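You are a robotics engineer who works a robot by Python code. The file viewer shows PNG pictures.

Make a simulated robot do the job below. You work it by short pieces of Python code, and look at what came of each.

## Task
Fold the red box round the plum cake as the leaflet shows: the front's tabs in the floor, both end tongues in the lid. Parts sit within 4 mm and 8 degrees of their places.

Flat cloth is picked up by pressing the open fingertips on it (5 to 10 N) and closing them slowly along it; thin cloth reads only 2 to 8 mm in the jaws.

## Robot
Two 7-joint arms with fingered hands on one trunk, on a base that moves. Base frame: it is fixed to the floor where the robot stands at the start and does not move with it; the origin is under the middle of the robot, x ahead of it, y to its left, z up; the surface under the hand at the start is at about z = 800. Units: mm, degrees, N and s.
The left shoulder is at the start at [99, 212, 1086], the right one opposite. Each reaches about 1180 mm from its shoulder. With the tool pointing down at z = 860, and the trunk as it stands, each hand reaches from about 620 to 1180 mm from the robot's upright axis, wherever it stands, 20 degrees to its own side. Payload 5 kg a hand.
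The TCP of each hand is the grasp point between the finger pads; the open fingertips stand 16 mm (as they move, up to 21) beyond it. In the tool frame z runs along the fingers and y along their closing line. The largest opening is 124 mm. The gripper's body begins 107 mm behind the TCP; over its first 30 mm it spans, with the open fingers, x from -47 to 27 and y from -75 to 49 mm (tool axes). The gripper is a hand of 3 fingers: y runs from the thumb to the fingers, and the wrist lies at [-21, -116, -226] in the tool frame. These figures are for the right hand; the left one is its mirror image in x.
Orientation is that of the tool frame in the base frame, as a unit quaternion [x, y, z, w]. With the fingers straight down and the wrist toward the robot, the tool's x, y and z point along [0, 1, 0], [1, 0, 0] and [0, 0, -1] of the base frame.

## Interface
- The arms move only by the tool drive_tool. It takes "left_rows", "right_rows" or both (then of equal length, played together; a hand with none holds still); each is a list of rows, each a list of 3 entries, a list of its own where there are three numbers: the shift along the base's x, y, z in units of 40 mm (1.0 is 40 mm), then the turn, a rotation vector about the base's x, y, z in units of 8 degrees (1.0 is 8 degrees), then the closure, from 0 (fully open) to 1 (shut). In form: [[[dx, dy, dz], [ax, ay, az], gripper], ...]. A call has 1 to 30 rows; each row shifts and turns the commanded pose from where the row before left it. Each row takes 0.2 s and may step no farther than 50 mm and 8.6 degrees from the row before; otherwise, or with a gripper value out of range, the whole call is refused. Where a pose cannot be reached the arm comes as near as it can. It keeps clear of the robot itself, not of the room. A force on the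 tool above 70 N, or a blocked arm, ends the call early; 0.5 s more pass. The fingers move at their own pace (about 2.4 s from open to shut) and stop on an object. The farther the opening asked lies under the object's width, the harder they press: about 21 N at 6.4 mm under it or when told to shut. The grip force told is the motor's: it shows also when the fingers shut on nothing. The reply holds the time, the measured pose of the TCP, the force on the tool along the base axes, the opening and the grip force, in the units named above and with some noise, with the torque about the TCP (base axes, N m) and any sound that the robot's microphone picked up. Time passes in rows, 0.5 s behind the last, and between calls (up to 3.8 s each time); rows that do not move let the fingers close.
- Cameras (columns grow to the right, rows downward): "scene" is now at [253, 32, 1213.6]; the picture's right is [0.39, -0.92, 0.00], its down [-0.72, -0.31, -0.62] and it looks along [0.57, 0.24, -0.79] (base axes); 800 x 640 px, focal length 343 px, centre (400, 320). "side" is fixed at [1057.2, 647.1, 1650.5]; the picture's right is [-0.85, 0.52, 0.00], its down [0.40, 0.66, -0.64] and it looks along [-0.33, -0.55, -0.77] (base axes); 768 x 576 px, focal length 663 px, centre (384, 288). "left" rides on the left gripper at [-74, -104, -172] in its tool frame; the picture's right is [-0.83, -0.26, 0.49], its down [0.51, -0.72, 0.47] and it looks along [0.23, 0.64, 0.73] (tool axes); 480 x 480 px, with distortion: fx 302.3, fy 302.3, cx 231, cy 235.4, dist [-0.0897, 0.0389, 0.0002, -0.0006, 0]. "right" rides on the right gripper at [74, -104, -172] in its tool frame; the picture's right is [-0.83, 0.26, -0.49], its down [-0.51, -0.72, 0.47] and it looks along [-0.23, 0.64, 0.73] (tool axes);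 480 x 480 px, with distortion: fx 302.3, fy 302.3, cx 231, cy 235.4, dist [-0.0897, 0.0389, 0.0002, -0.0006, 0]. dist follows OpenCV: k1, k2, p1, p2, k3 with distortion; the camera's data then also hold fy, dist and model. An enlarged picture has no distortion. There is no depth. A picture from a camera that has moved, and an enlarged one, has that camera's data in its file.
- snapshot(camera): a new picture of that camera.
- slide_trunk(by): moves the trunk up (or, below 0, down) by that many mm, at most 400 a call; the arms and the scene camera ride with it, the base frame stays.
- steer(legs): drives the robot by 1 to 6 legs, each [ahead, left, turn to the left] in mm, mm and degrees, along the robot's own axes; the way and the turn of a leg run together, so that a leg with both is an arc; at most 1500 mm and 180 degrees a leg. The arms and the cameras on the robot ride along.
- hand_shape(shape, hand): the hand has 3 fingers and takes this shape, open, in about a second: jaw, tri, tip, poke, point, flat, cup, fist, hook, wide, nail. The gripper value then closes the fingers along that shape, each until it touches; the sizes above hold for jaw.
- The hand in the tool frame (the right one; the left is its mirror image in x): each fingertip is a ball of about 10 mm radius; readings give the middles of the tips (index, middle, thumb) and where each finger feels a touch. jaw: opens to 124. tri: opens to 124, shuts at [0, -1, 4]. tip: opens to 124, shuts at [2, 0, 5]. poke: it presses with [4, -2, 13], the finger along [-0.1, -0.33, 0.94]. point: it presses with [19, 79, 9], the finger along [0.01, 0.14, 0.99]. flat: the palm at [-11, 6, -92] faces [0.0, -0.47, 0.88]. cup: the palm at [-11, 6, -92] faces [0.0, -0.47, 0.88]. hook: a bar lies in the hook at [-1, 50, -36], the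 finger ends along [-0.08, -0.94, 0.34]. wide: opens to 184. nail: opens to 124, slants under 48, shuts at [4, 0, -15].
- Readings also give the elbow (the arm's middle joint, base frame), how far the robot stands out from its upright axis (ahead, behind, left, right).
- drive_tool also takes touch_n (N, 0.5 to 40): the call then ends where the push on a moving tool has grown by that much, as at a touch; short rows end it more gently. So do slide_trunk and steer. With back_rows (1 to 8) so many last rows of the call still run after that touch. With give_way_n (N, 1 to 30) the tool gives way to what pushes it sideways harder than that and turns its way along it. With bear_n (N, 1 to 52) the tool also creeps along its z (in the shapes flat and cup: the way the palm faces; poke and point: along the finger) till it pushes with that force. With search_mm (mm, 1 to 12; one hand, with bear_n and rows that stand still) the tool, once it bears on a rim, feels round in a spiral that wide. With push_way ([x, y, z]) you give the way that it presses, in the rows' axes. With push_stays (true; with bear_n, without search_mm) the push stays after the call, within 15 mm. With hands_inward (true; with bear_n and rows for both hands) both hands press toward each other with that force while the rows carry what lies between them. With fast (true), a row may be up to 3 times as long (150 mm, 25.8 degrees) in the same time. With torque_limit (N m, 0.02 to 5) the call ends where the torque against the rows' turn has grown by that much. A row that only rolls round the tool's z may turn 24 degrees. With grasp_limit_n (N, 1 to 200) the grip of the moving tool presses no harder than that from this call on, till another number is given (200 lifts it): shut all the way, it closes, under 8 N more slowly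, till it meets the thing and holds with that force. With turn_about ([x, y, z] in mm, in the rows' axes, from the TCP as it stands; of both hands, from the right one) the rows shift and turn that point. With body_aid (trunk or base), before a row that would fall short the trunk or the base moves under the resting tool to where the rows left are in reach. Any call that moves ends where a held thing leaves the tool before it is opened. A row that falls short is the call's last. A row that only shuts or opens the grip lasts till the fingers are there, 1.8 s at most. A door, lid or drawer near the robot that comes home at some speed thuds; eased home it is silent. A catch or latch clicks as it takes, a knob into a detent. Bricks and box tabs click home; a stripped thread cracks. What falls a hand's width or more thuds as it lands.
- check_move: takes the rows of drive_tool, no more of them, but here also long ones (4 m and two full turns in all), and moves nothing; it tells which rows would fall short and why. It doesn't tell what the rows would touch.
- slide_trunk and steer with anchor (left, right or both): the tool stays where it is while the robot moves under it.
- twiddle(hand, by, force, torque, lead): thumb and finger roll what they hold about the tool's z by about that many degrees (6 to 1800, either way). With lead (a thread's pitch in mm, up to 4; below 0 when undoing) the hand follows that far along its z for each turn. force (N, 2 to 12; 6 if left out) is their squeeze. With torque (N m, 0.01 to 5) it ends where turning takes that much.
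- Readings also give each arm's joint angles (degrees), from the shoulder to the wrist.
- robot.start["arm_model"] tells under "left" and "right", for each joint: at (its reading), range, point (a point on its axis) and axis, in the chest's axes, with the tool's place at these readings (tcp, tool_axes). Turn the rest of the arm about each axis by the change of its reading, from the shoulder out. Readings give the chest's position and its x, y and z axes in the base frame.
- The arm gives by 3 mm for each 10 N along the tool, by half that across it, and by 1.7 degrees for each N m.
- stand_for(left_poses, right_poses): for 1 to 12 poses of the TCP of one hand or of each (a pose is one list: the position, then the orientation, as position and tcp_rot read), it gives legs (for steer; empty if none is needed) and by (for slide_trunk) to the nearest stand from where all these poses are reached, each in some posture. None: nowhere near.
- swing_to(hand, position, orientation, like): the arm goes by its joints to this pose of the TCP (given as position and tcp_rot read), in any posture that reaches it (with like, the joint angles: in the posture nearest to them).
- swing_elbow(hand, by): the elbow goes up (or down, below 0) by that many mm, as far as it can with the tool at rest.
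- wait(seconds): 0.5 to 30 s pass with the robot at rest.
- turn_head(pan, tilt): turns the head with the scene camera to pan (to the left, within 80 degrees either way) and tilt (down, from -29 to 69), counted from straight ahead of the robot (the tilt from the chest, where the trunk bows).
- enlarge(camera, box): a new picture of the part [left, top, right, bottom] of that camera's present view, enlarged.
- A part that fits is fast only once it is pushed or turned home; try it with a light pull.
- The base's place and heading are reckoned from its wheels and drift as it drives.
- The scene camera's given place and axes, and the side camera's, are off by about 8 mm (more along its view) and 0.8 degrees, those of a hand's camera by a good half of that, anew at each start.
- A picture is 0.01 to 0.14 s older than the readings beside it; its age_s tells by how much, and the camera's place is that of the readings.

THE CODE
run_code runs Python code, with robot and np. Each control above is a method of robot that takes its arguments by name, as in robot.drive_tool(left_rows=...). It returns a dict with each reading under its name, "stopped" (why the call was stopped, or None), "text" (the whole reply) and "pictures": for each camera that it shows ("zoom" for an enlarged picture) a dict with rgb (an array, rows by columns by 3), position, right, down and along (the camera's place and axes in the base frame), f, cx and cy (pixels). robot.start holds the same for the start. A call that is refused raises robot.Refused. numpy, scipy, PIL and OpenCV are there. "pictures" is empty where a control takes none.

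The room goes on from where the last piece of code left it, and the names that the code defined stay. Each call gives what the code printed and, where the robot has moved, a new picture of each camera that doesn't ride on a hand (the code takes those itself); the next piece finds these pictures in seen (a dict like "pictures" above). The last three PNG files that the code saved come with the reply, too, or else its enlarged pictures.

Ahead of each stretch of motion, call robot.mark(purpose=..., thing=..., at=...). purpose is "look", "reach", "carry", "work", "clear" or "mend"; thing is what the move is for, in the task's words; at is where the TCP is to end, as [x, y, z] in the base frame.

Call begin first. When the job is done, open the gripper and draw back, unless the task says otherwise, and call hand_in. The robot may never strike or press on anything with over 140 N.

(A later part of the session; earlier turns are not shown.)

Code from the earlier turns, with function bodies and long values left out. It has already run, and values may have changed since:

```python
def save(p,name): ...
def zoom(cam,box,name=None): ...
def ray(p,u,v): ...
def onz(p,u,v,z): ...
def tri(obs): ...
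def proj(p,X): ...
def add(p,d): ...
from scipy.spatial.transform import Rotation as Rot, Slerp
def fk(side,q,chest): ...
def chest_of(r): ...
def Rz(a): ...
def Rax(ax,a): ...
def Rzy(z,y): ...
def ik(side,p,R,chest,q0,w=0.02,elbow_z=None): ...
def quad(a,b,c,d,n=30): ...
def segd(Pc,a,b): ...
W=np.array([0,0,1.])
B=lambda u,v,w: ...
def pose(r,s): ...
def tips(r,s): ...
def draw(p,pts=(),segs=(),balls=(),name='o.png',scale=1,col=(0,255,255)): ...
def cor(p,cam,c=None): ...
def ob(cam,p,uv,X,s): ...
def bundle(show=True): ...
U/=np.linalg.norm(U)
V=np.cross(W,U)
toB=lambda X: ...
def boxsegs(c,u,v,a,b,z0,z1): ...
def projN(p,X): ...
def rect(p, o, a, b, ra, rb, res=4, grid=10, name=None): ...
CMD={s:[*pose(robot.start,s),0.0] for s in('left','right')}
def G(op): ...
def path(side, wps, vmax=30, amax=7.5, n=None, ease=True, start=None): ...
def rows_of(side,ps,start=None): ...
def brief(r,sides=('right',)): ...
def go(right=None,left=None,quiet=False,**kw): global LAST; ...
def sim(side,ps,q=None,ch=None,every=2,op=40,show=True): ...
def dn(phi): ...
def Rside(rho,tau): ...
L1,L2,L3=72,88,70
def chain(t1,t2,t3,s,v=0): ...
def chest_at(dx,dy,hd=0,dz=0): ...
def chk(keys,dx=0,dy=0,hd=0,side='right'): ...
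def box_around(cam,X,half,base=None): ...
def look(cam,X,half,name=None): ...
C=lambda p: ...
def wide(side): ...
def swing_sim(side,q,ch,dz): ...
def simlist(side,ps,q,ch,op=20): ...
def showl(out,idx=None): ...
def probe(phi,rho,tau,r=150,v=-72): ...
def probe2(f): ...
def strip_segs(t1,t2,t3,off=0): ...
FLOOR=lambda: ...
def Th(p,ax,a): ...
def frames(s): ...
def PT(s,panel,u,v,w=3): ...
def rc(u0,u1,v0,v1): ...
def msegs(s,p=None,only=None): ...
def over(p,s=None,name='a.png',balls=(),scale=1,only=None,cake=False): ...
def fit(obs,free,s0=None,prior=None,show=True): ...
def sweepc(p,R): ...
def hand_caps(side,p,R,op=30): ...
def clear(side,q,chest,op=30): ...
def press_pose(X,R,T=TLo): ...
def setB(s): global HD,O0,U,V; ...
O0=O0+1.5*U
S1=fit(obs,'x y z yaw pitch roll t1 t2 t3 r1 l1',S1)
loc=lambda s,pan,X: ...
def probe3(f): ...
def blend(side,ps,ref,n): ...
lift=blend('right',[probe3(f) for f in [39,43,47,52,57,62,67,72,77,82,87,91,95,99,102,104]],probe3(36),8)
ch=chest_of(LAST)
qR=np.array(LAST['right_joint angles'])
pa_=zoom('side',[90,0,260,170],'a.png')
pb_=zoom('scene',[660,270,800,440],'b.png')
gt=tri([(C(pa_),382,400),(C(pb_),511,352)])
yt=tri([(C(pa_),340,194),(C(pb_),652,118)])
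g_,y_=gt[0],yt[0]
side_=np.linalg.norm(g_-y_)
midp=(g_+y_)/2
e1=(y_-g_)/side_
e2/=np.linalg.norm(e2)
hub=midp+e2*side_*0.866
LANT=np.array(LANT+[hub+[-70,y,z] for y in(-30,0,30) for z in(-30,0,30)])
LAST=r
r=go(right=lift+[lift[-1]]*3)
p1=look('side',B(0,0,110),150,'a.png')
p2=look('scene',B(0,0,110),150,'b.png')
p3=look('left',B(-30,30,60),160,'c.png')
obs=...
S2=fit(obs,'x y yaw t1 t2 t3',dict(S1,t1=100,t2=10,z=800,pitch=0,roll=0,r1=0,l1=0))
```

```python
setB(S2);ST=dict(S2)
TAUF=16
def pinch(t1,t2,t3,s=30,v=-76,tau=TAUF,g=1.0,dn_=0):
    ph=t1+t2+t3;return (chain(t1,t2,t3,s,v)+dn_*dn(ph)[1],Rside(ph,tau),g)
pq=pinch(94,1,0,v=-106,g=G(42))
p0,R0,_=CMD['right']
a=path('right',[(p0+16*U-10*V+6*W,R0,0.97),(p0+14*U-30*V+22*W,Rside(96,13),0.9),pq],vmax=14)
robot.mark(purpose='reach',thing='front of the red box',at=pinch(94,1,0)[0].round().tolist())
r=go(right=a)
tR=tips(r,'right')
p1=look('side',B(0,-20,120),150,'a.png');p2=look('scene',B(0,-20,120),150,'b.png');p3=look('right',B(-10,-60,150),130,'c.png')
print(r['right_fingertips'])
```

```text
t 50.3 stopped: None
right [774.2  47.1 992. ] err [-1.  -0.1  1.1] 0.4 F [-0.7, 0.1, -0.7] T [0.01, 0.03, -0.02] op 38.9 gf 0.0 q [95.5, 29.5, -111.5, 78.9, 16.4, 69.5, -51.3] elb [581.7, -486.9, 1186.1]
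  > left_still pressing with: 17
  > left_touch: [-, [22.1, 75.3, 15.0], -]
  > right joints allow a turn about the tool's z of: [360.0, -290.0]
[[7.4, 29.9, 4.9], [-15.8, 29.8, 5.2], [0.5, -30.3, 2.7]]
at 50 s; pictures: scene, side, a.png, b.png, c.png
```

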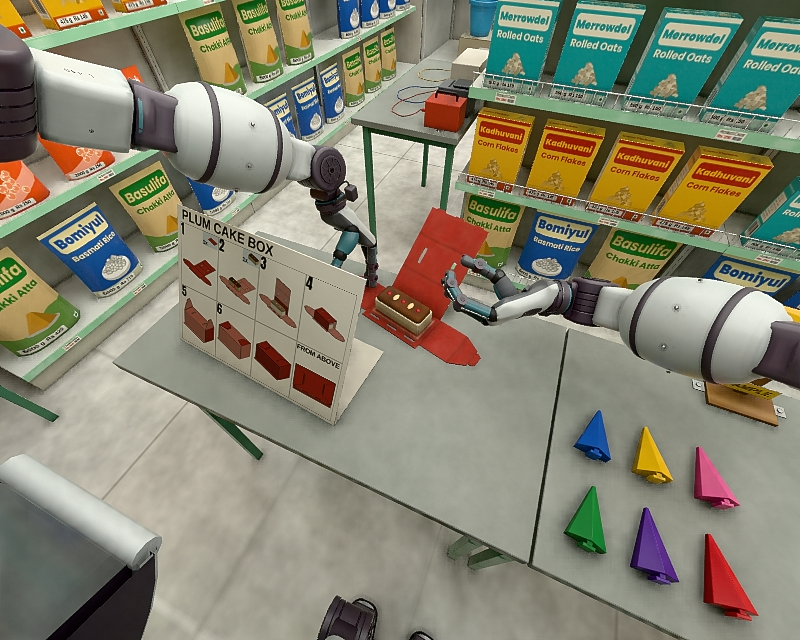

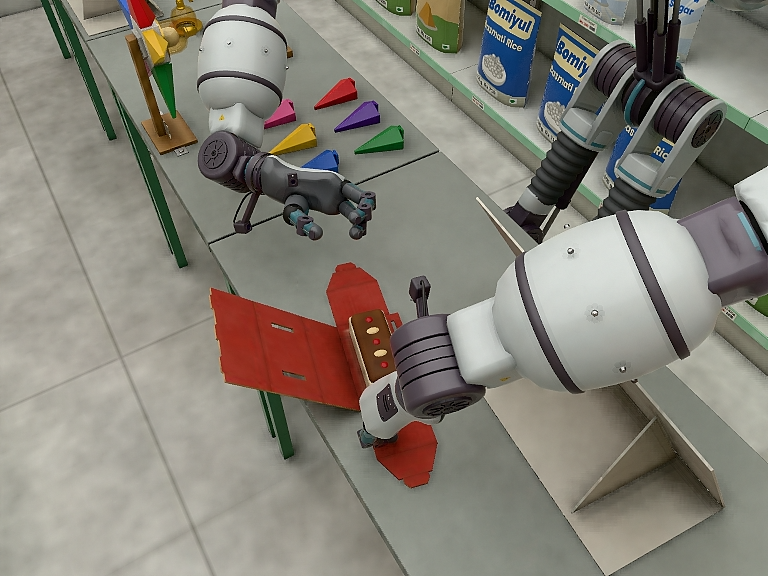

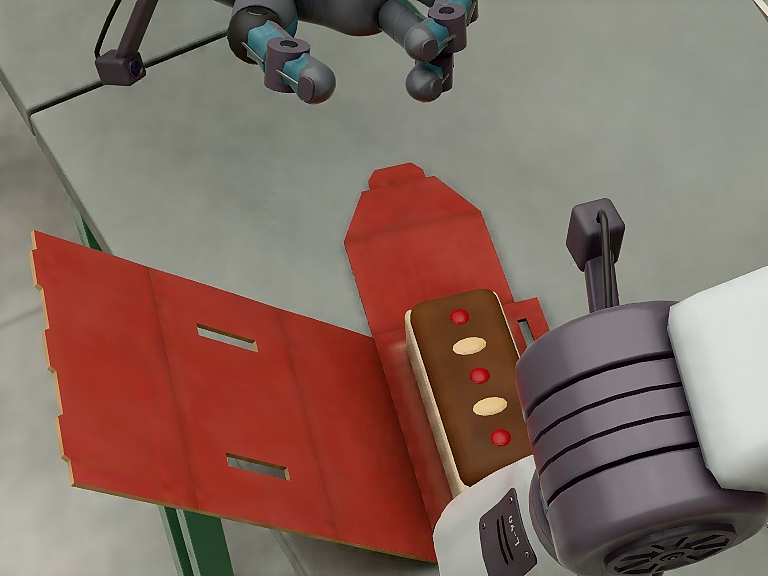

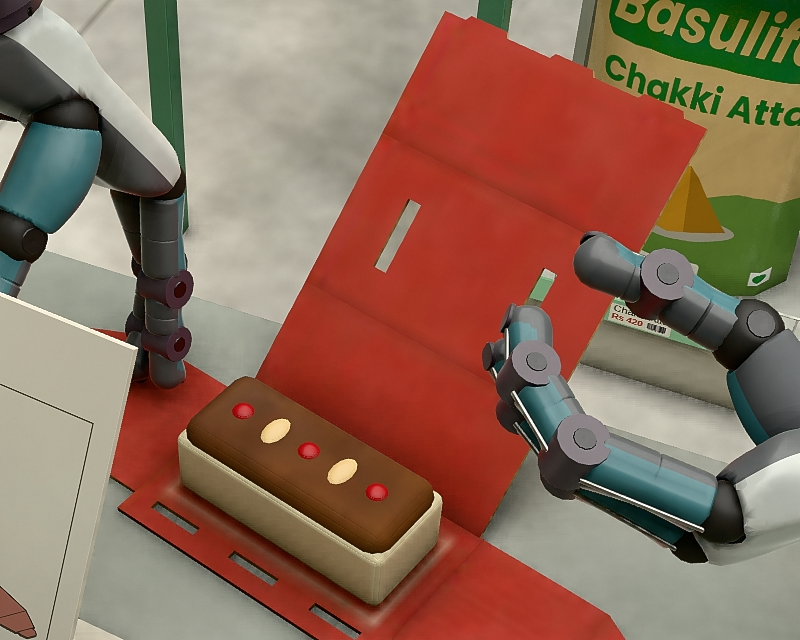

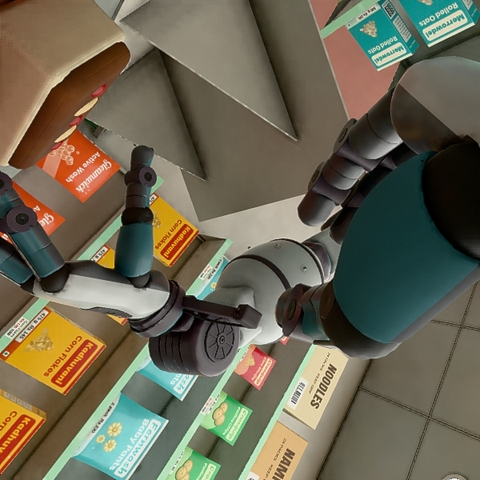

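```python
obs=[(p2,(118,508),'floor',(-102.6,80,3)),(p2,(481,536),'back',(0,-78,3)),(p2,(446,11),'front',(229.6,78,3)),(p2,(707,129),'front',(229.6,-78,3)),(p2,(611,613),'endr',(0,-155,3)),(p2,(409,199),'lid',(135.8,46.3,3)),(p2,(386,272),'lid',(95.8,38,3)),(p2,(557,274),'lid',(135.8,-46.3,3)),(p2,(386,133),'lid',(160,78,3)),(p2,(307,279),'lid',(72,78,3)),
(p1,(36,230),'front',(229.6,-78,3)),(p1,(75,484),'front',(229.6,78,3)),(p1,(374,338),'back',(0,-78,3)),(p1,(344,243),'endr',(0,-155,3)),(p1,(537,297),'floor',(-102.6,-80,3)),(p1,(256,342),'lid',(95.8,-46.3,3)),(p1,(287,467),'lid',(95.8,38,3)),(p1,(149,267),'lid',(160,-78,3)),(p1,(275,308),'lid',(72,-78,3))]
S3=fit(obs,'x y yaw t1 t2 t3',dict(S2,t1=45,t2=0))
over(p1,S3,'a.png');over(p2,S3,'b.png',cake=True);
```

```text
{'x': 818.5, 'y': 146.0, 'yaw': -15.2, 't1': 42.3, 't2': 0.7, 't3': 0.3} res [-1, -1, -2, 2, -1, 0, -1, 0, -2, 0, 0, -1, 0, 1, 0, 0, -4, 0, -1, 2, -3, -1, -1, -2, -1, 0, -1, -2, 0, 0, -2, -1, -1, 0, -2, -1, 2, 0]
at 50 s; pictures: a.png, b.png
```

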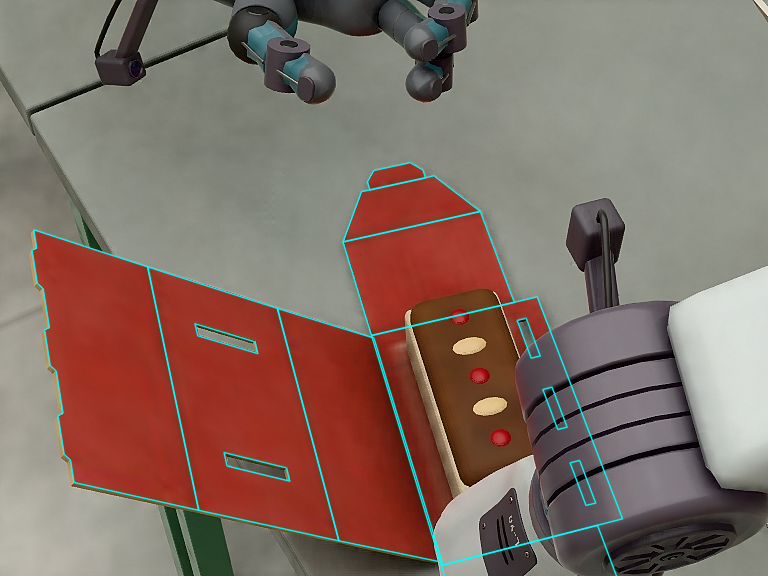

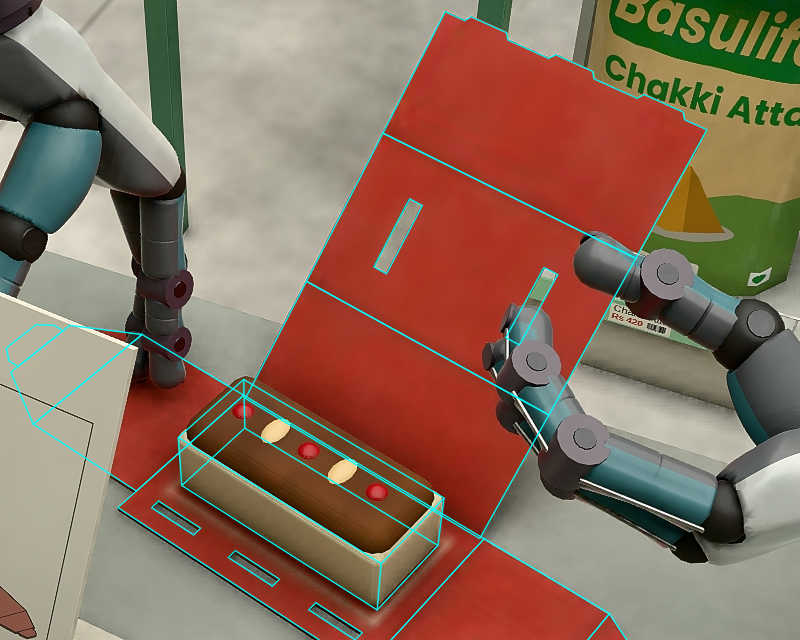

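```python
setB(S3);ST=dict(S3)
def chainik(u,w,ph):  # front hinge at (u,w) -> angles
    dx,dy=u,w-1.5;c=(dx*dx+dy*dy-L1**2-L2**2)/(2*L1*L2);t2=np.arccos(c);t1=np.arctan2(dy,dx)-np.arctan2(L2*np.sin(t2),L1+L2*np.cos(t2))
    t1,t2=np.degrees([t1,t2]);return np.array([t1,t2,ph-t1-t2])
hov=chainik(-88.8,73.5+10,270);print('hover',hov)
def straddle(f,op,rho,tau,r_thumb,v=-74,gap=0):
    R=Rside(rho,tau);d,n=dn(f);th=np.array([0,-op/2-10,3.5])
    X=B(0,v,1.5)+r_thumb*d-(11.5+gap)*n
    p=X-R@th;p=p+V*(v-(p-O0)@V)
    return (p,R,G(op))
s_in=straddle(42.5,66,90,-8,160,gap=9)
s_out=(s_in[0]-30*V,s_in[1],s_in[2])
ap=path('right',[s_out,s_in],vmax=22)
lf=[straddle(f,np.interp(f,[42,90],[66,16]),90+np.interp(f,[42,90],[0,2]),np.interp(f,[42,90],[-8,TAUF]),np.interp(f,[42,90],[160,190]),v=np.interp(f,[42,90],[-74,-76])) for f in [43,46,50,55,60,65,70,75,80,84,87,89]]
ch=chest_of(LAST);o=simlist('right',ap+lf,np.array(LAST['right_joint angles']),ch,op=40);print(len(ap));showl(o,range(0,len(o),2))
a0=np.array([87,4.,1]);fold=[a0+(hov-a0)*k for k in np.linspace(0,1,31)[1:]]
o2=simlist('right',[pinch(*a) for a in fold],o[-1][0],ch,op=3);showl(o2,range(2,30,3))
CAKE=np.array([[u-44.6,v,w] for u in np.linspace(-26,26,14) for v in np.linspace(-64,-40,9) for w in np.linspace(3,41,10)]+[[u-44.6,v,52] for u in np.linspace(-22,22,12) for v in np.linspace(-60,-40,8)]);CAKEW=O0+CAKE@np.array([U,V,W])
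lp,lR=pose(LAST,'left');lc=hand_caps('left',lp,lR,124)
for a in fold[2::3]+[np.array([90,90,90.])]:
    p,R,_=pinch(*a);T=lambda *x:p+R@np.array(x)
    fc=min(min(segd(CAKEW,T(x,11.5,5),T(x,29,-4))-10.5,segd(CAKEW,T(x,29,-4),T(x,29,-4.1))-13) for x in(8,-16))
    s=dict(ST,t1=a[0],t2=a[1],t3=a[2]);edge=np.array([PT(s,'front',u,78,1.5) for u in np.linspace(160,232,12)]+[PT(s,'lid',u,78,1.5) for u in np.linspace(72,160,12)]+[PT(s,'front',232,v,1.5) for v in np.linspace(0,78,8)])
    li=np.linalg.inv(frames(s)['lid']);lidc=min((li@np.r_[T(8,y,z),1])[2]-3-rr for y,z,rr in((11.5,5,10),(29,-4,12)))
    print(a.round(),'fing-cake',round(fc,1),'fing-lid',round(lidc,1),'left hand',min((round(segd(edge,a_,b_)-r_),k) for k,(a_,b_,r_) in lc.items()),'tip',loc(ST,'floor',PT(s,'front',232.6,0,1.5)))
```

```text
hover [91.1 82.4 96.5]
10
    0 e0.0 [  95   28 -112   76   16   71  -50] [ 582 -478 1185] (50, 'cam')
    2 e0.0 [  95   26 -115   68   16   74  -45] [ 590 -458 1182] (29, 'cam')
    4 e0.0 [  96   22 -117   60   15   75  -39] [ 601 -431 1181] (15, 'cam')
    6 e0.0 [  97   19 -120   55   14   76  -32] [ 610 -409 1189] (25, 'cam')
    8 e0.0 [  98   17 -121   53   14   76  -29] [ 615 -389 1190] (35, 'cam')
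    10 e0.0 [  98   17 -120   54   14   74  -29] [ 617 -387 1194] (38, 'cam')
    12 e0.0 [  98   18 -119   57   15   74  -32] [ 614 -399 1196] (42, 'cam')
    14 e0.0 [  98   20 -116   61   16   73  -35] [ 609 -416 1196] (47, 'cam')
    16 e0.0 [  97   22 -114   66   17   72  -39] [ 604 -431 1193] (52, 'cam')
    18 e0.0 [  96   24 -112   70   18   72  -44] [ 597 -445 1186] (54, 'cam')
    20 e0.0 [  95   25 -111   73   18   71  -47] [ 592 -452 1179] (53, 'cam')
    2 e0.0 [  98   27 -112   79   10   63  -58] [ 592 -468 1203] (90, 'cam')
    5 e0.0 [ 101   29 -114   86    1   52  -66] [ 591 -482 1230] (108, 'bulge')
    8 e0.0 [ 105   30 -116   94   -7   39  -73] [ 590 -492 1254] (112, 'palm')
    11 e0.0 [ 109   30 -121  101  -16   25  -77] [ 592 -493 1281] (100, 'palm')
    14 e0.0 [ 114   28 -128  107  -24    8  -81] [ 601 -476 1315] (87, 'palm')
    17 e0.0 [ 119   21 -138  111  -27  -12  -87] [ 617 -430 1355] (75, 'palm')
    20 e0.0 [ 122   13 -146  114  -25  -31  -96] [ 630 -371 1374] (63, 'palm')
    23 e0.0 [ 117   12 -146  115  -22  -47 -114] [ 636 -357 1340] (53, 'palm')
    26 e0.0 [ 112   11 -146  113  -25  -62 -128] [ 638 -349 1293] (43, 'palm')
    29 e0.0 [ 106   10 -146  109  -32  -74 -141] [ 635 -345 1245] (31, 'wrist')
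[87. 12. 11.] fing-cake 106.7 fing-lid 4.1 left hand (36, 'fing1') tip [-35.5  -0.  228.6]
[88. 20. 20.] fing-cake 93.0 fing-lid 7.4 left hand (36, 'fing1') tip [-68.    0.  214.9]
[88. 28. 30.] fing-cake 77.7 fing-lid 10.2 left hand (35, 'fing1') tip [-95.7   0.  194. ]
[89. 35. 39.] fing-cake 62.5 fing-lid 12.4 left hand (35, 'fing1') tip [-117.    -0.   167.4]
[89. 43. 49.] fing-cake 48.1 fing-lid 13.9 left hand (35, 'fing1') tip [-130.5   -0.   137.4]
[89. 51. 58.] fing-cake 35.0 fing-lid 14.7 left hand (35, 'fing1') tip [-135.9   -0.   106.1]
[90. 59. 68.] fing-cake 23.8 fing-lid 14.8 left hand (35, 'fing1') tip [-133.3   -0.    75.9]
[90. 67. 77.] fing-cake 14.8 fing-lid 13.5 left hand (35, 'fing1') tip [-123.6   -0.    48.9]
[91. 75. 87.] fing-cake 7.7 fing-lid 9.2 left hand (35, 'fing1') tip [-108.1   -0.    26.8]
[91. 82. 97.] fing-cake 2.9 fing-lid 4.3 left hand (35, 'fing1') tip [-88.8  -0.   10.9]
[90. 90. 90.] fing-cake 1.1 fing-lid 7.7 left hand (35, 'fing1') tip [-88.   -0.    0.9]
at 50 s; pictures: none, as the robot has not moved
```

```python
s_in=straddle(42.5,66,92,-11,162,gap=9,v=-72)
s_out=(s_in[0]-32*V,s_in[1],s_in[2])
p0=CMD['right'][0]
ap=path('right',[((p0+s_out[0])/2+[8,0,14],Rside(93,-4),G(60)),s_out,s_in],vmax=24)
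o=simlist('right',ap,np.array(LAST['right_joint angles']),ch,op=60);print(min(x[3] for x in o))
robot.mark(purpose='mend',thing='back of the red box',at=s_in[0].round().tolist())
assert min(x[3][0] for x in o)>25
r=go(right=ap)
tR=tips(r,'right');print([loc(ST,'lid',t) for t in tR])
p1=look('side',B(100,-40,90),110);p2=look('scene',B(100,-40,90),110)
over(p1,ST,'a.png',balls=tR);over(p2,ST,'b.png',balls=tR);
```

```text
(42, 'cam')
t 52.8 stopped: None
right [886.2  53.9 897. ] err [-0.6  1.   2. ] 0.5 F [0.2, -0.2, -0.4] T [0.0, 0.02, -0.04] op 64.7 gf 0.0 q [99.1, 15.7, -121.7, 53.6, 12.6, 72.1, -27.7] elb [623.0, -380.8, 1204.8]
  > left_still pressing with: 17
  > left_touch: [-, [22.2, 75.4, 14.7], -]
  > right joints allow a turn about the tool's z of: [210.0, -290.0]
[array([ 91.4, -68.2,  32.2]), array([108.4, -62.6,  49.8]), array([163.4, -66.8, -17.3])]
at 53 s; pictures: scene, side, a.png, b.png
```

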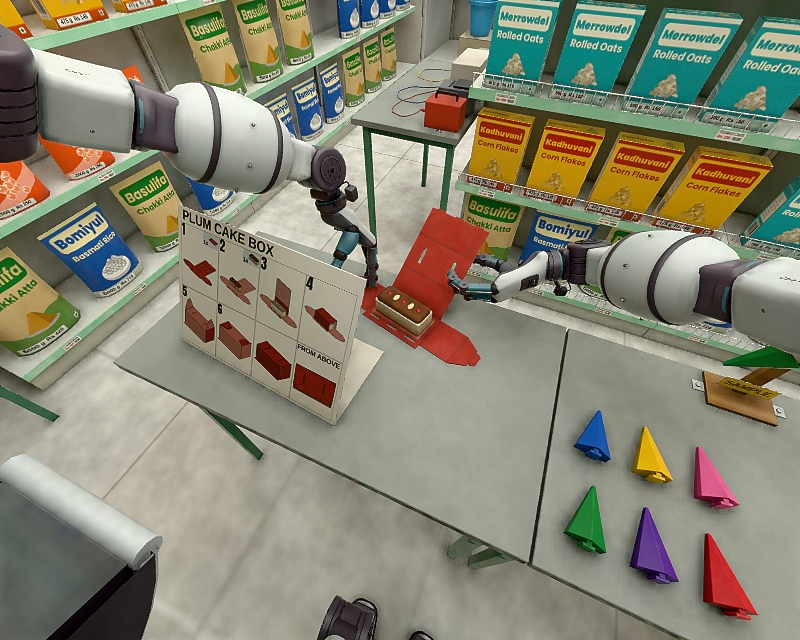

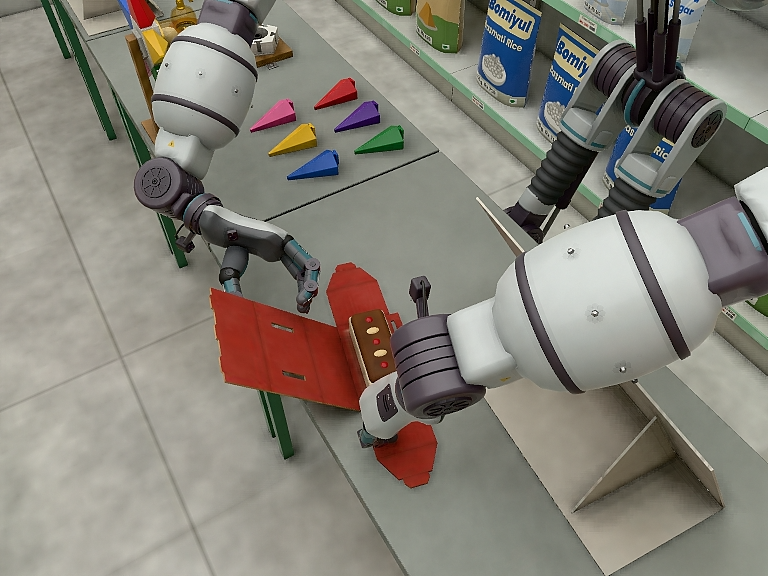

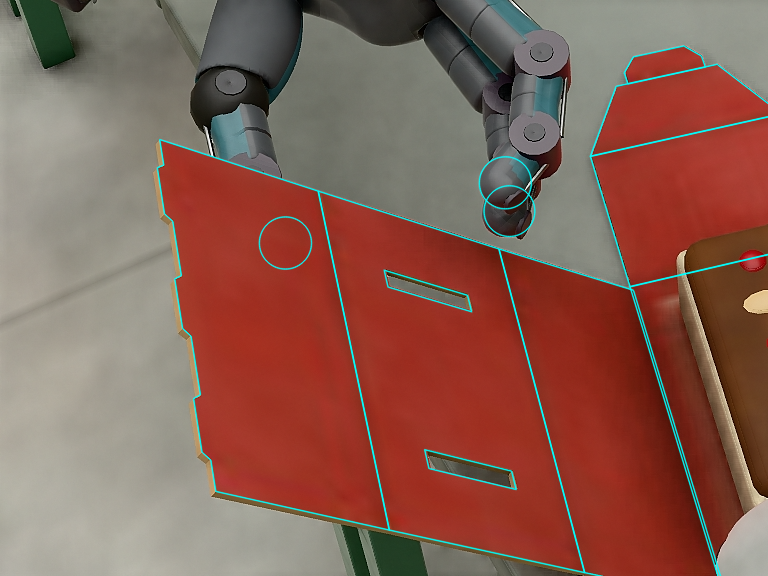

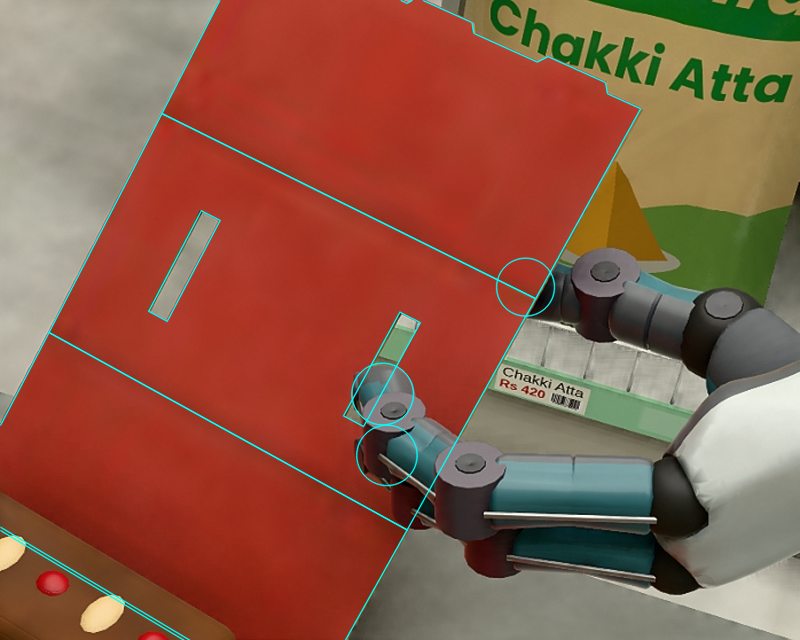

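```python
lf=[straddle(f,np.interp(f,[42,90],[66,12]),92,np.interp(f,[42,90],[-11,TAUF]),np.interp(f,[42,90],[162,191]),v=np.interp(f,[42,90],[-72,-73.3])) for f in [43,46,50,55,60,65,70,75,80,84,87,89]]
robot.mark(purpose='work',thing='back of the red box',at=lf[-1][0].round().tolist())
r=go(right=lf+[lf[-1]]*2)
tR=tips(r,'right')
Sx=dict(ST,t1=86.5,t2=4,t3=1);print([loc(Sx,'front',t) for t in tR])
p1=look('side',B(0,-40,160),110);p2=look('scene',B(0,-20,130),135);p3=look('right',tR.mean(0),50)
over(p1,Sx,'a.png',balls=tR);over(p2,Sx,'b.png',balls=tR);over(p3,Sx,'c.png',balls=tR,scale=1.5);
```

```text
t 56.0 stopped: None
right [798.4  75.5 992.4] err [ 0.7 -0.2  2.2] 0.6 F [0.1, 0.2, 0.8] T [0.05, -0.03, 0.02] op 14.2 gf 7.7 q [94.5, 25.0, -110.3, 73.2, 18.1, 70.8, -48.1] elb [594.1, -451.5, 1176.6]
  > left_mean force: [-3.02, 1.74, 16.3]
  > left_still pressing with: 17
  > left_touch: [-, [21.0, 75.2, 14.6], -]
  > right_mean force: [0.36, -0.01, 0.35]
  > right_touch: [[8.1, 2.7, 2.6], -, [0.7, -1.0, 1.4]]
  > right joints allow a turn about the tool's z of: [360.0, -300.0]
[array([183.4, -68.3,  15.7]), array([206.7, -73.7,  18.5]), array([191.2, -71.7,  -4.7])]
at 56 s; pictures: scene, side, a.png, b.png, c.png
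```

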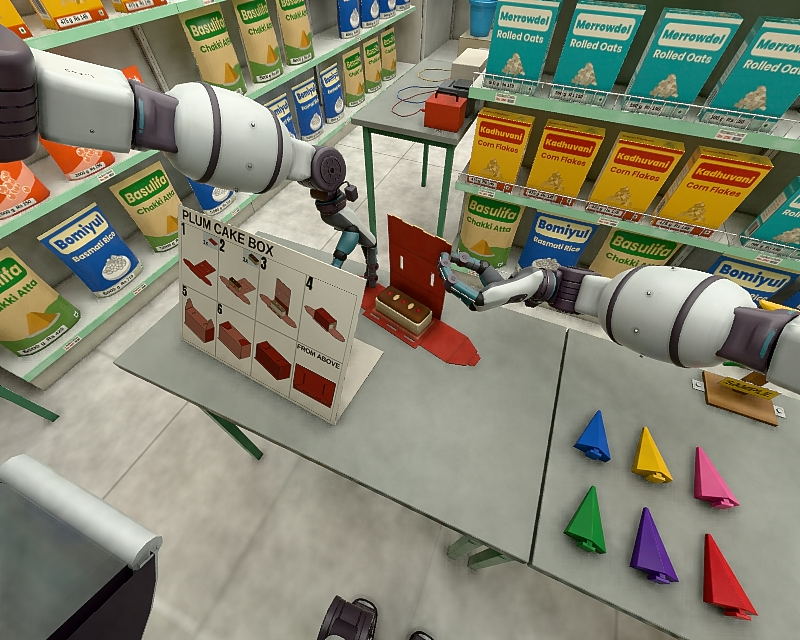

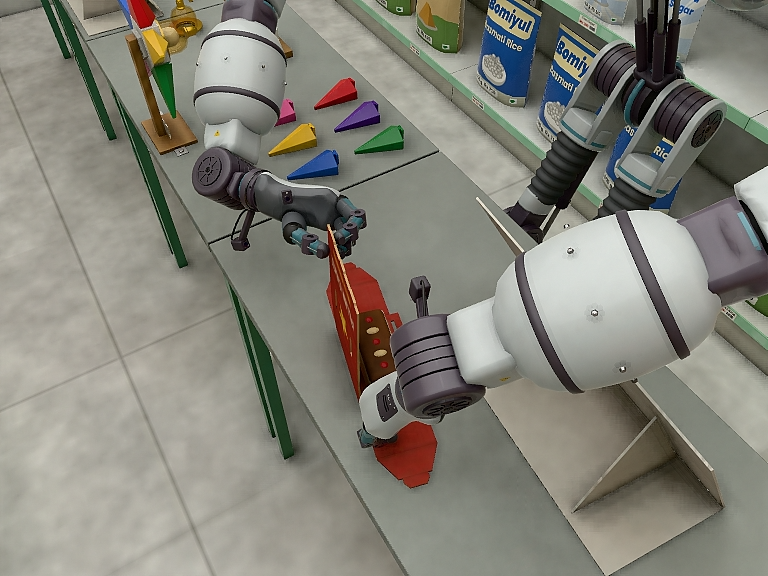

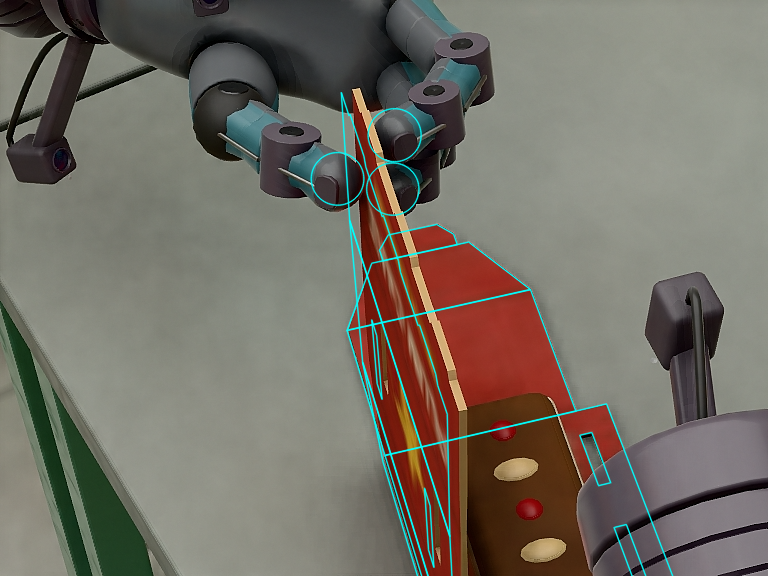

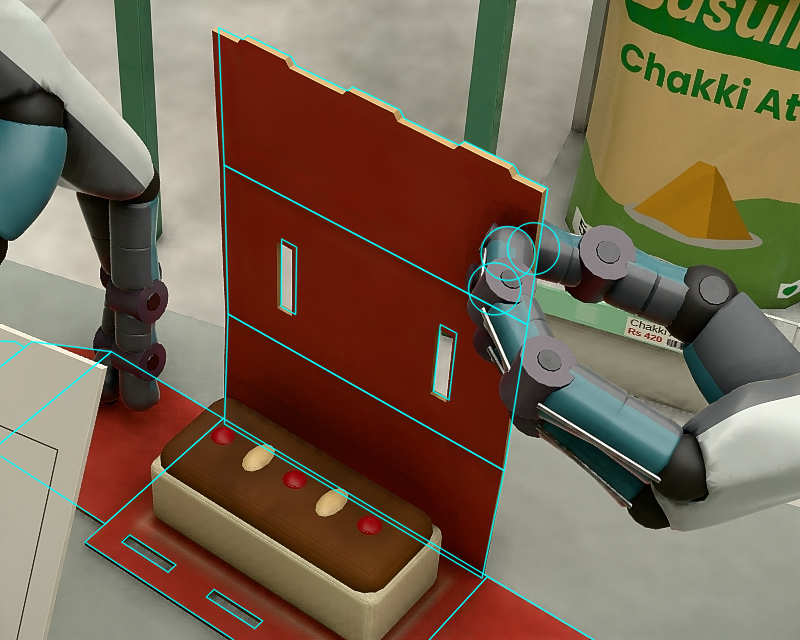

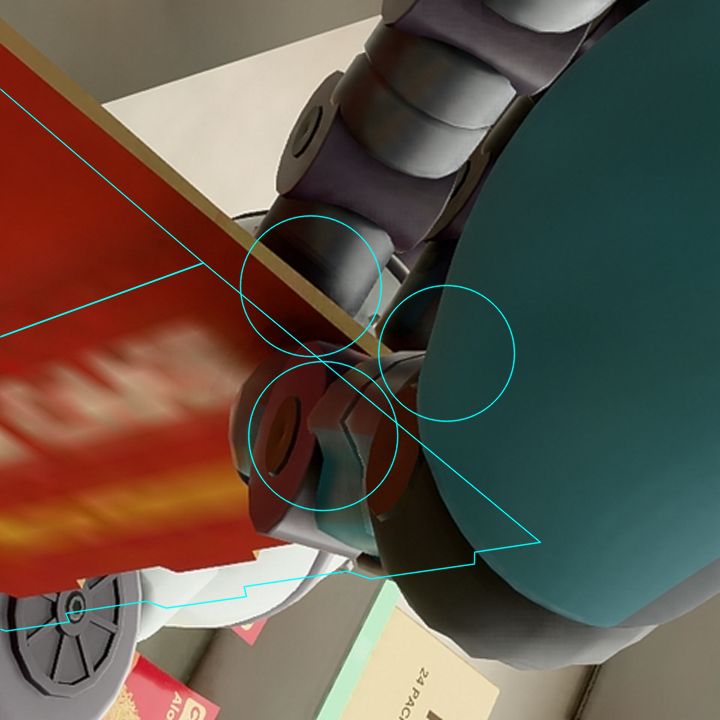

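```python
p0,R0,_=CMD['right']
r=go(right=[(p0,R0,1.0)]*2,grasp_limit_n=22)
print(r['right_fingertips'])
# hand pose on the front panel, taken from the present command
a0=np.array([88.,3.,1.])
def front_frame(a):
    ph=sum(a);d,n=dn(ph);T=np.eye(4);T[:3,:3]=np.c_[d,V,n];T[:3,3]=chain(*a,0,0);return T
Tt=np.eye(4);Tt[:3,:3]=R0;Tt[:3,3]=p0
HF=np.linalg.inv(front_frame(a0))@Tt;print(np.round(HF,2))
def hp(a,g=1.0):
    T=front_frame(a)@HF;return (T[:3,3],T[:3,:3],g)
fold=[a0+(hov-a0)*k for k in np.linspace(0,1,31)[1:]]
o2=simlist('right',[hp(a) for a in fold],np.array(r['right_joint angles']),chest_of(r),op=3);showl(o2,range(2,30,3))
print(robot.check_move(right_rows=rows_of('right',[hp(a) for a in fold]))['text'])
```

```text
t 56.9 stopped: None
right [798.4  75.3 992.1] err [ 0.7 -0.4  1.9] 0.6 F [0.2, -1.0, 0.2] T [-0.01, -0.07, 0.05] op 8.9 gf 21.0 q [94.5, 25.0, -110.4, 73.2, 18.1, 70.8, -48.1] elb [594.1, -451.5, 1176.6]
  > left_mean force: [-3.41, 1.33, 16.62]
  > left_still pressing with: 17
  > left_touch: [-, [22.7, 74.8, 14.1], -]
  > right_mean force: [0.0, -0.47, 0.16]
  > right_touch: [[7.8, 1.8, 3.0], [-15.7, 2.2, 2.1], [1.4, -0.9, 1.2]]
  > right joints allow a turn about the tool's z of: [360.0, -300.0]
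[[8.6, 8.7, 2.6], [-15.7, 9.5, 2.9], [1.7, -9.0, 0.8]]
[[ -1.   -0.    0.3  28.8]
 [  0.3   0.    1.  -73.3]
 [ -0.    1.   -0.    1.7]
 [  0.    0.    0.    1. ]]
    2 e0.0 [  98   27 -112   79   10   62  -58] [ 593 -467 1204] (90, 'cam')
    5 e0.0 [ 101   29 -114   86    1   51  -66] [ 592 -481 1230] (110, 'bulge')
    8 e0.0 [ 105   30 -116   94   -7   38  -72] [ 592 -491 1255] (110, 'palm')
    11 e0.0 [ 109   30 -121  101  -16   24  -77] [ 594 -491 1281] (98, 'palm')
    14 e0.0 [ 113   27 -128  107  -23    7  -81] [ 604 -473 1315] (86, 'palm')
    17 e0.0 [ 119   21 -138  111  -26  -12  -87] [ 618 -428 1353] (74, 'palm')
    20 e0.0 [ 121   13 -145  114  -25  -32  -96] [ 631 -370 1371] (62, 'palm')
    23 e0.0 [ 117   11 -146  114  -22  -48 -113] [ 637 -354 1338] (52, 'palm')
    26 e0.0 [ 111   10 -146  112  -25  -62 -128] [ 639 -346 1293] (43, 'palm')
    29 e0.0 [ 106   10 -146  108  -32  -74 -140] [ 635 -342 1245] (30, 'wrist')
every row is in reach
right fingertips at the last pose, as now bent (base frame): [[724.0, 101.0, 863.0], [724.0, 95.0, 841.0], [706.0, 102.0, 857.0]]
at 57 s; pictures: scene, side
```

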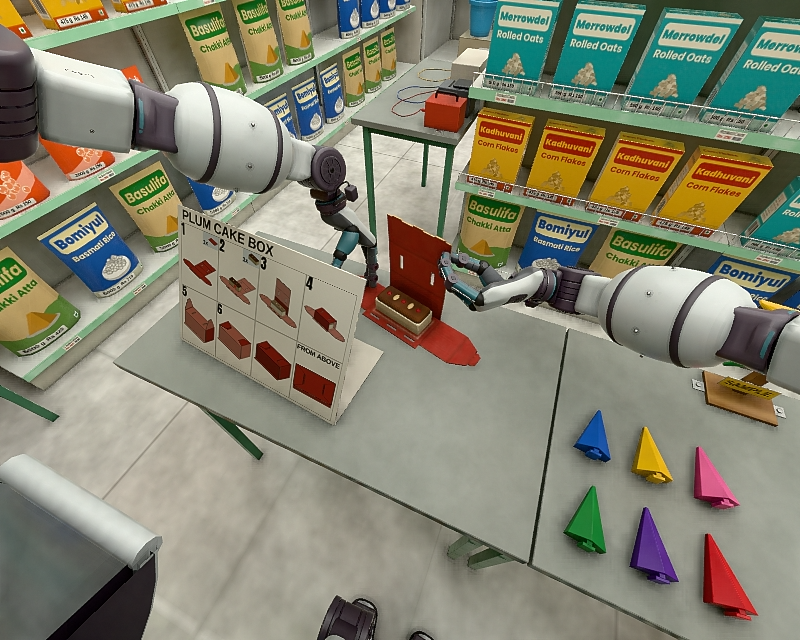

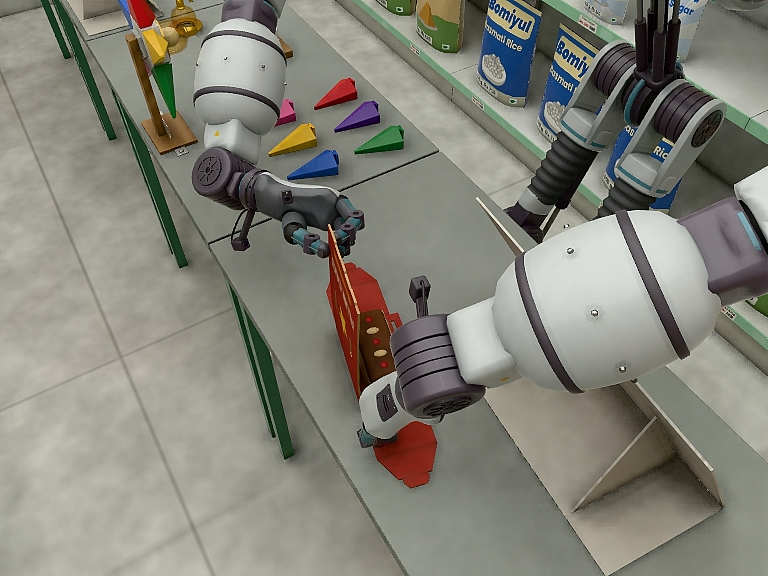

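```python
a0=np.array([88.5,3.,0.5]);HF=np.linalg.inv(front_frame(a0))@Tt;print(HF[:3,3])
ks=np.r_[0.015,0.04,np.arange(0.075,0.46,0.037)]
robot.mark(purpose='work',thing='lid and front of the red box',at=hp(hov)[0].round().tolist())
ps=[hp(a0+(hov-a0)*k) for k in ks];kk=ks[-1];an=a0+(hov-a0)*kk;print(an)
r=go(right=ps+[ps[-1]]*2)
tR=tips(r,'right');print(r['right_fingertips'])
Sx=dict(ST,t1=an[0],t2=an[1],t3=an[2])
p1=look('side',B(-50,-30,110),120);p2=look('scene',B(-50,-10,90),135);p3=look('left',B(-60,30,100),130)
over(p1,Sx,'a.png',balls=tR);over(p2,Sx,'b.png',balls=tR);over(p3,Sx,'c.png',balls=tR,scale=1.5);
```

```text
[ 28.7 -73.3   0.3]
[89.7 38.3 43.2]
t 60.1 stopped: None
right [718.1  96.1 949. ] err [-1.9 -0.6  2. ] 0.5 F [-0.9, -2.6, 1.0] T [-0.04, 0.11, 0.04] op 3.7 gf 20.3 q [111.1, 29.0, -123.7, 104.0, -20.2, 16.1, -78.4] elb [599.1, -486.5, 1297.5]
  > left_mean force: [-2.2, 1.81, 16.77]
  > left_still pressing with: 17
  > left_touch: [-, [20.6, 75.2, 15.4], -]
  > right_mean force: [-1.34, -2.26, 0.42]
  > right_touch: [[8.9, 2.8, 4.2], [-12.7, -0.9, 3.0], [0.0, -1.9, 1.4]]
  > right joints allow a turn about the tool's z of: [360.0, -220.0]
[[8.4, 10.1, 4.6], [-14.7, 6.9, 3.1], [2.0, -9.4, 1.5]]
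at 60 s; pictures: scene, side, a.png, b.png, c.png
```

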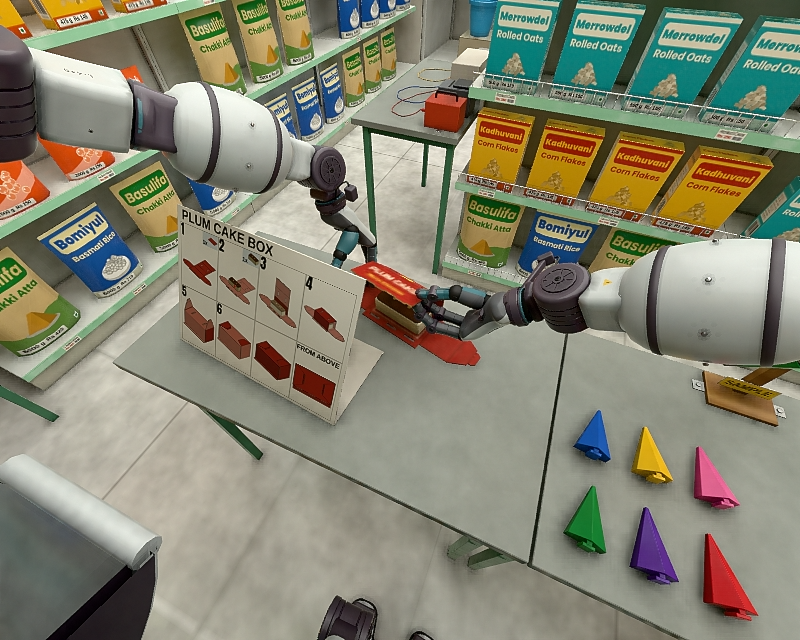

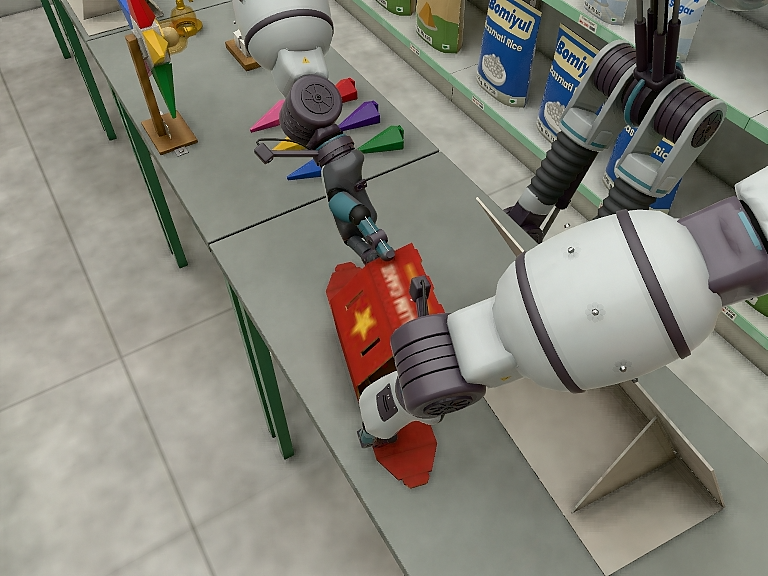

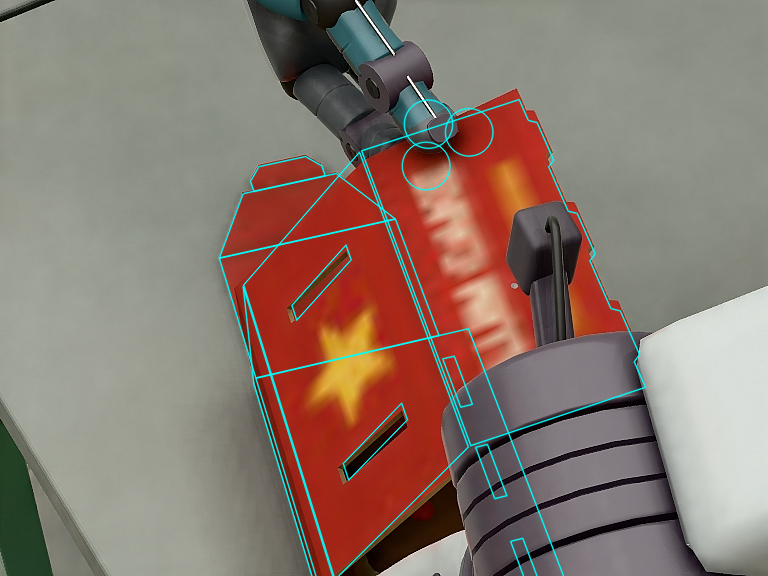

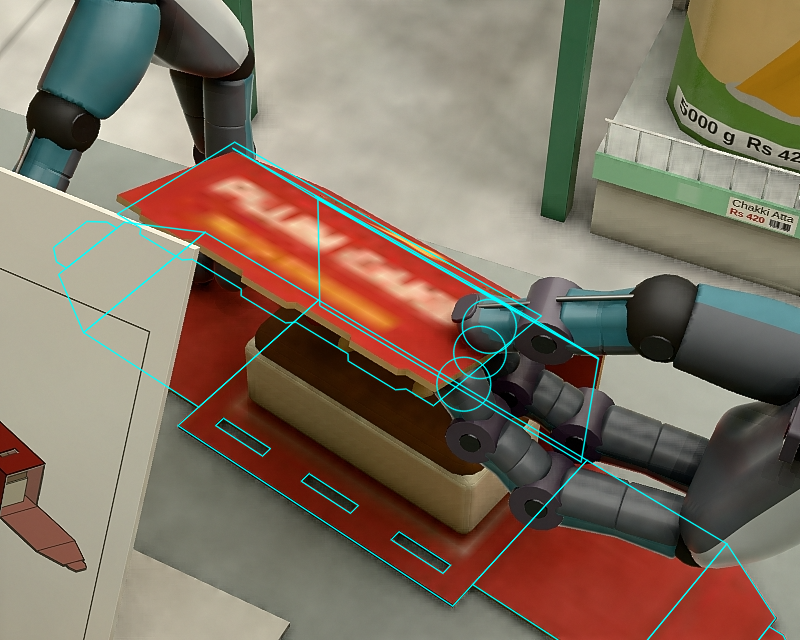

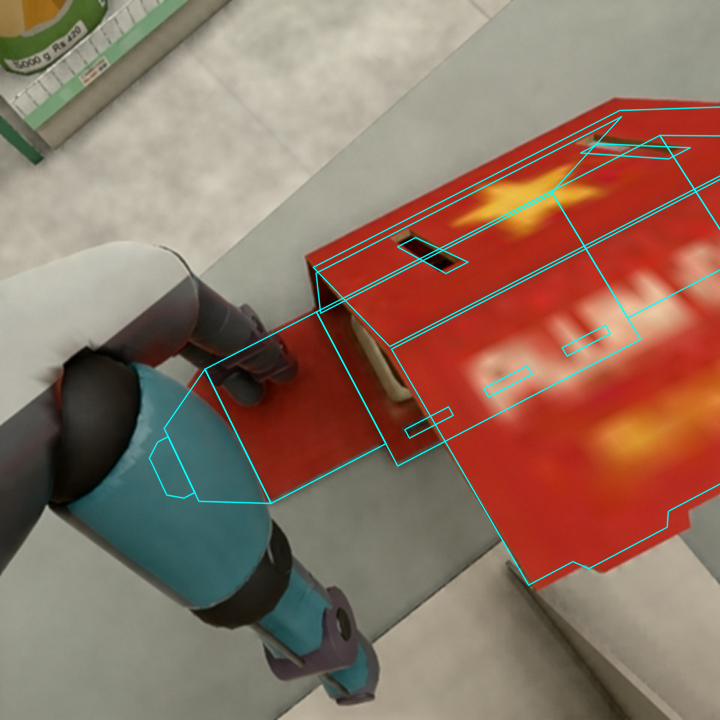

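```python
obs=[(p2,(178,426),'floor',(-102.6,80,3)),(p2,(453,604),'floor',(-102.6,-80,3)),(p2,(726,543),'endr',(0,-155,3)),(p2,(118,196),'front',(229.6,78,0)),(p2,(432,384),'front',(229.6,-78,0)),(p2,(232,152),'front',(160,78,0)),(p2,(602,354),'back',(72,-78,1.5)),
(p1,(515,89),'front',(229.6,-78,0)),(p1,(235,290),'back',(72,-78,0)),(p1,(219,258),'endr',(0,-155,3)),(p1,(345,246),'lid',(135.8,-46.3,0)),(p1,(286,310),'lid',(95.8,-46.3,0)),(p1,(401,404),'lid',(135.8,38,0)),(p1,(343,485),'lid',(95.8,46.3,0)),
(p3,(306/1.5,257/1.5),'back',(72,78,0)),(p3,(615/1.5,98/1.5),'back',(72,-78,0))]
S4=fit(obs,'x y yaw t1 t2 t3',Sx);over(p2,S4,'b.png');over(p1,S4,'a.png');
def inhand(s,r):
    p,R=pose(r,'right');T=np.eye(4);T[:3,:3]=R;T[:3,3]=p;H=np.linalg.inv(frames(s)['front'])@T
    return H[:3,3]-[160,0,1.5],np.degrees(Rot.from_matrix(H[:3,:3]@HF[:3,:3].T).as_rotvec())
print(inhand(S4,r))
def wrist_low(side,q,ch):
    p,R,pts,axs=fk(side,q,ch);a=axs[5];z1=pts[5][2]-abs(a[2])*42-np.sqrt(1-a[2]**2)*50
    a=axs[6];z2=pts[6][2]-abs(a[2])*20-np.sqrt(1-a[2]**2)*42
    z3=min((p+R@np.array([x,y,z]))[2] for x in(-47,27) for y in(-75,20) for z in(-107,-137))
    return round(z1-800),round(z2-800),round(z3-800)
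def hp(a,ex=0,g=1.0):
    T=front_frame(a)@HF;return (T[:3,3],Rax(-V,ex)@T[:3,:3],g)
for ex in(0,4,8):
    ps=[hp(a0+(hov-a0)*k,ex*min(1,(k-kk)/0.3)) for k in np.linspace(kk,1,17)[1:]]+[hp(np.array([90.5,90,89.5]),ex)]
    o2=simlist('right',ps,np.array(r['right_joint angles']),chest_of(r),op=3);showl(o2,[4,8,16]);print(ex,wrist_low('right',o2[-1][0],chest_of(r)))
```

```text
{'x': 819.0, 'y': 146.2, 'yaw': -15.3, 't1': 87.0, 't2': 45.4, 't3': 28.4} res [0, -2, -1, 1, 0, 0, 0, -1, 4, 3, 1, -1, 2, -4, 0, -1, 0, -2, 0, 0, 1, 4, 1, -2, 0, 4, 0, -2, 1, 2, -2, 4]
(array([ 30.6, -74.8,  -0.5]), array([  0. , -10.9,  -0.4]))
    4 e0.0 [ 120   19 -140  112  -26  -16  -88] [ 621 -416 1361] (73, 'palm')
    8 e0.0 [ 119   12 -146  115  -22  -41 -106] [ 635 -358 1356] (57, 'palm')
    16 e0.0 [ 105   10 -146  107  -32  -74 -140] [ 634 -342 1234] (20, 'wrist')
0 (18, 26, 27)
    4 e0.0 [ 121   18 -141  113  -26  -19  -89] [ 623 -409 1367] (73, 'palm')
    8 e0.0 [ 119   11 -146  115  -21  -45 -110] [ 636 -356 1351] (59, 'palm')
    16 e0.0 [ 104   10 -146  107  -34  -76 -143] [ 633 -341 1226] (12, 'wrist')
4 (10, 21, 22)
    4 e0.0 [ 121   17 -142  113  -26  -21  -90] [ 624 -401 1372] (74, 'palm')
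    8 e0.0 [ 118   11 -146  115  -21  -48 -114] [ 637 -353 1346] (60, 'palm')
    16 e0.0 [ 103    9 -146  106  -36  -78 -146] [ 631 -340 1218] (4, 'wrist')
8 (2, 16, 17)
at 60 s; pictures: b.png, a.png
```

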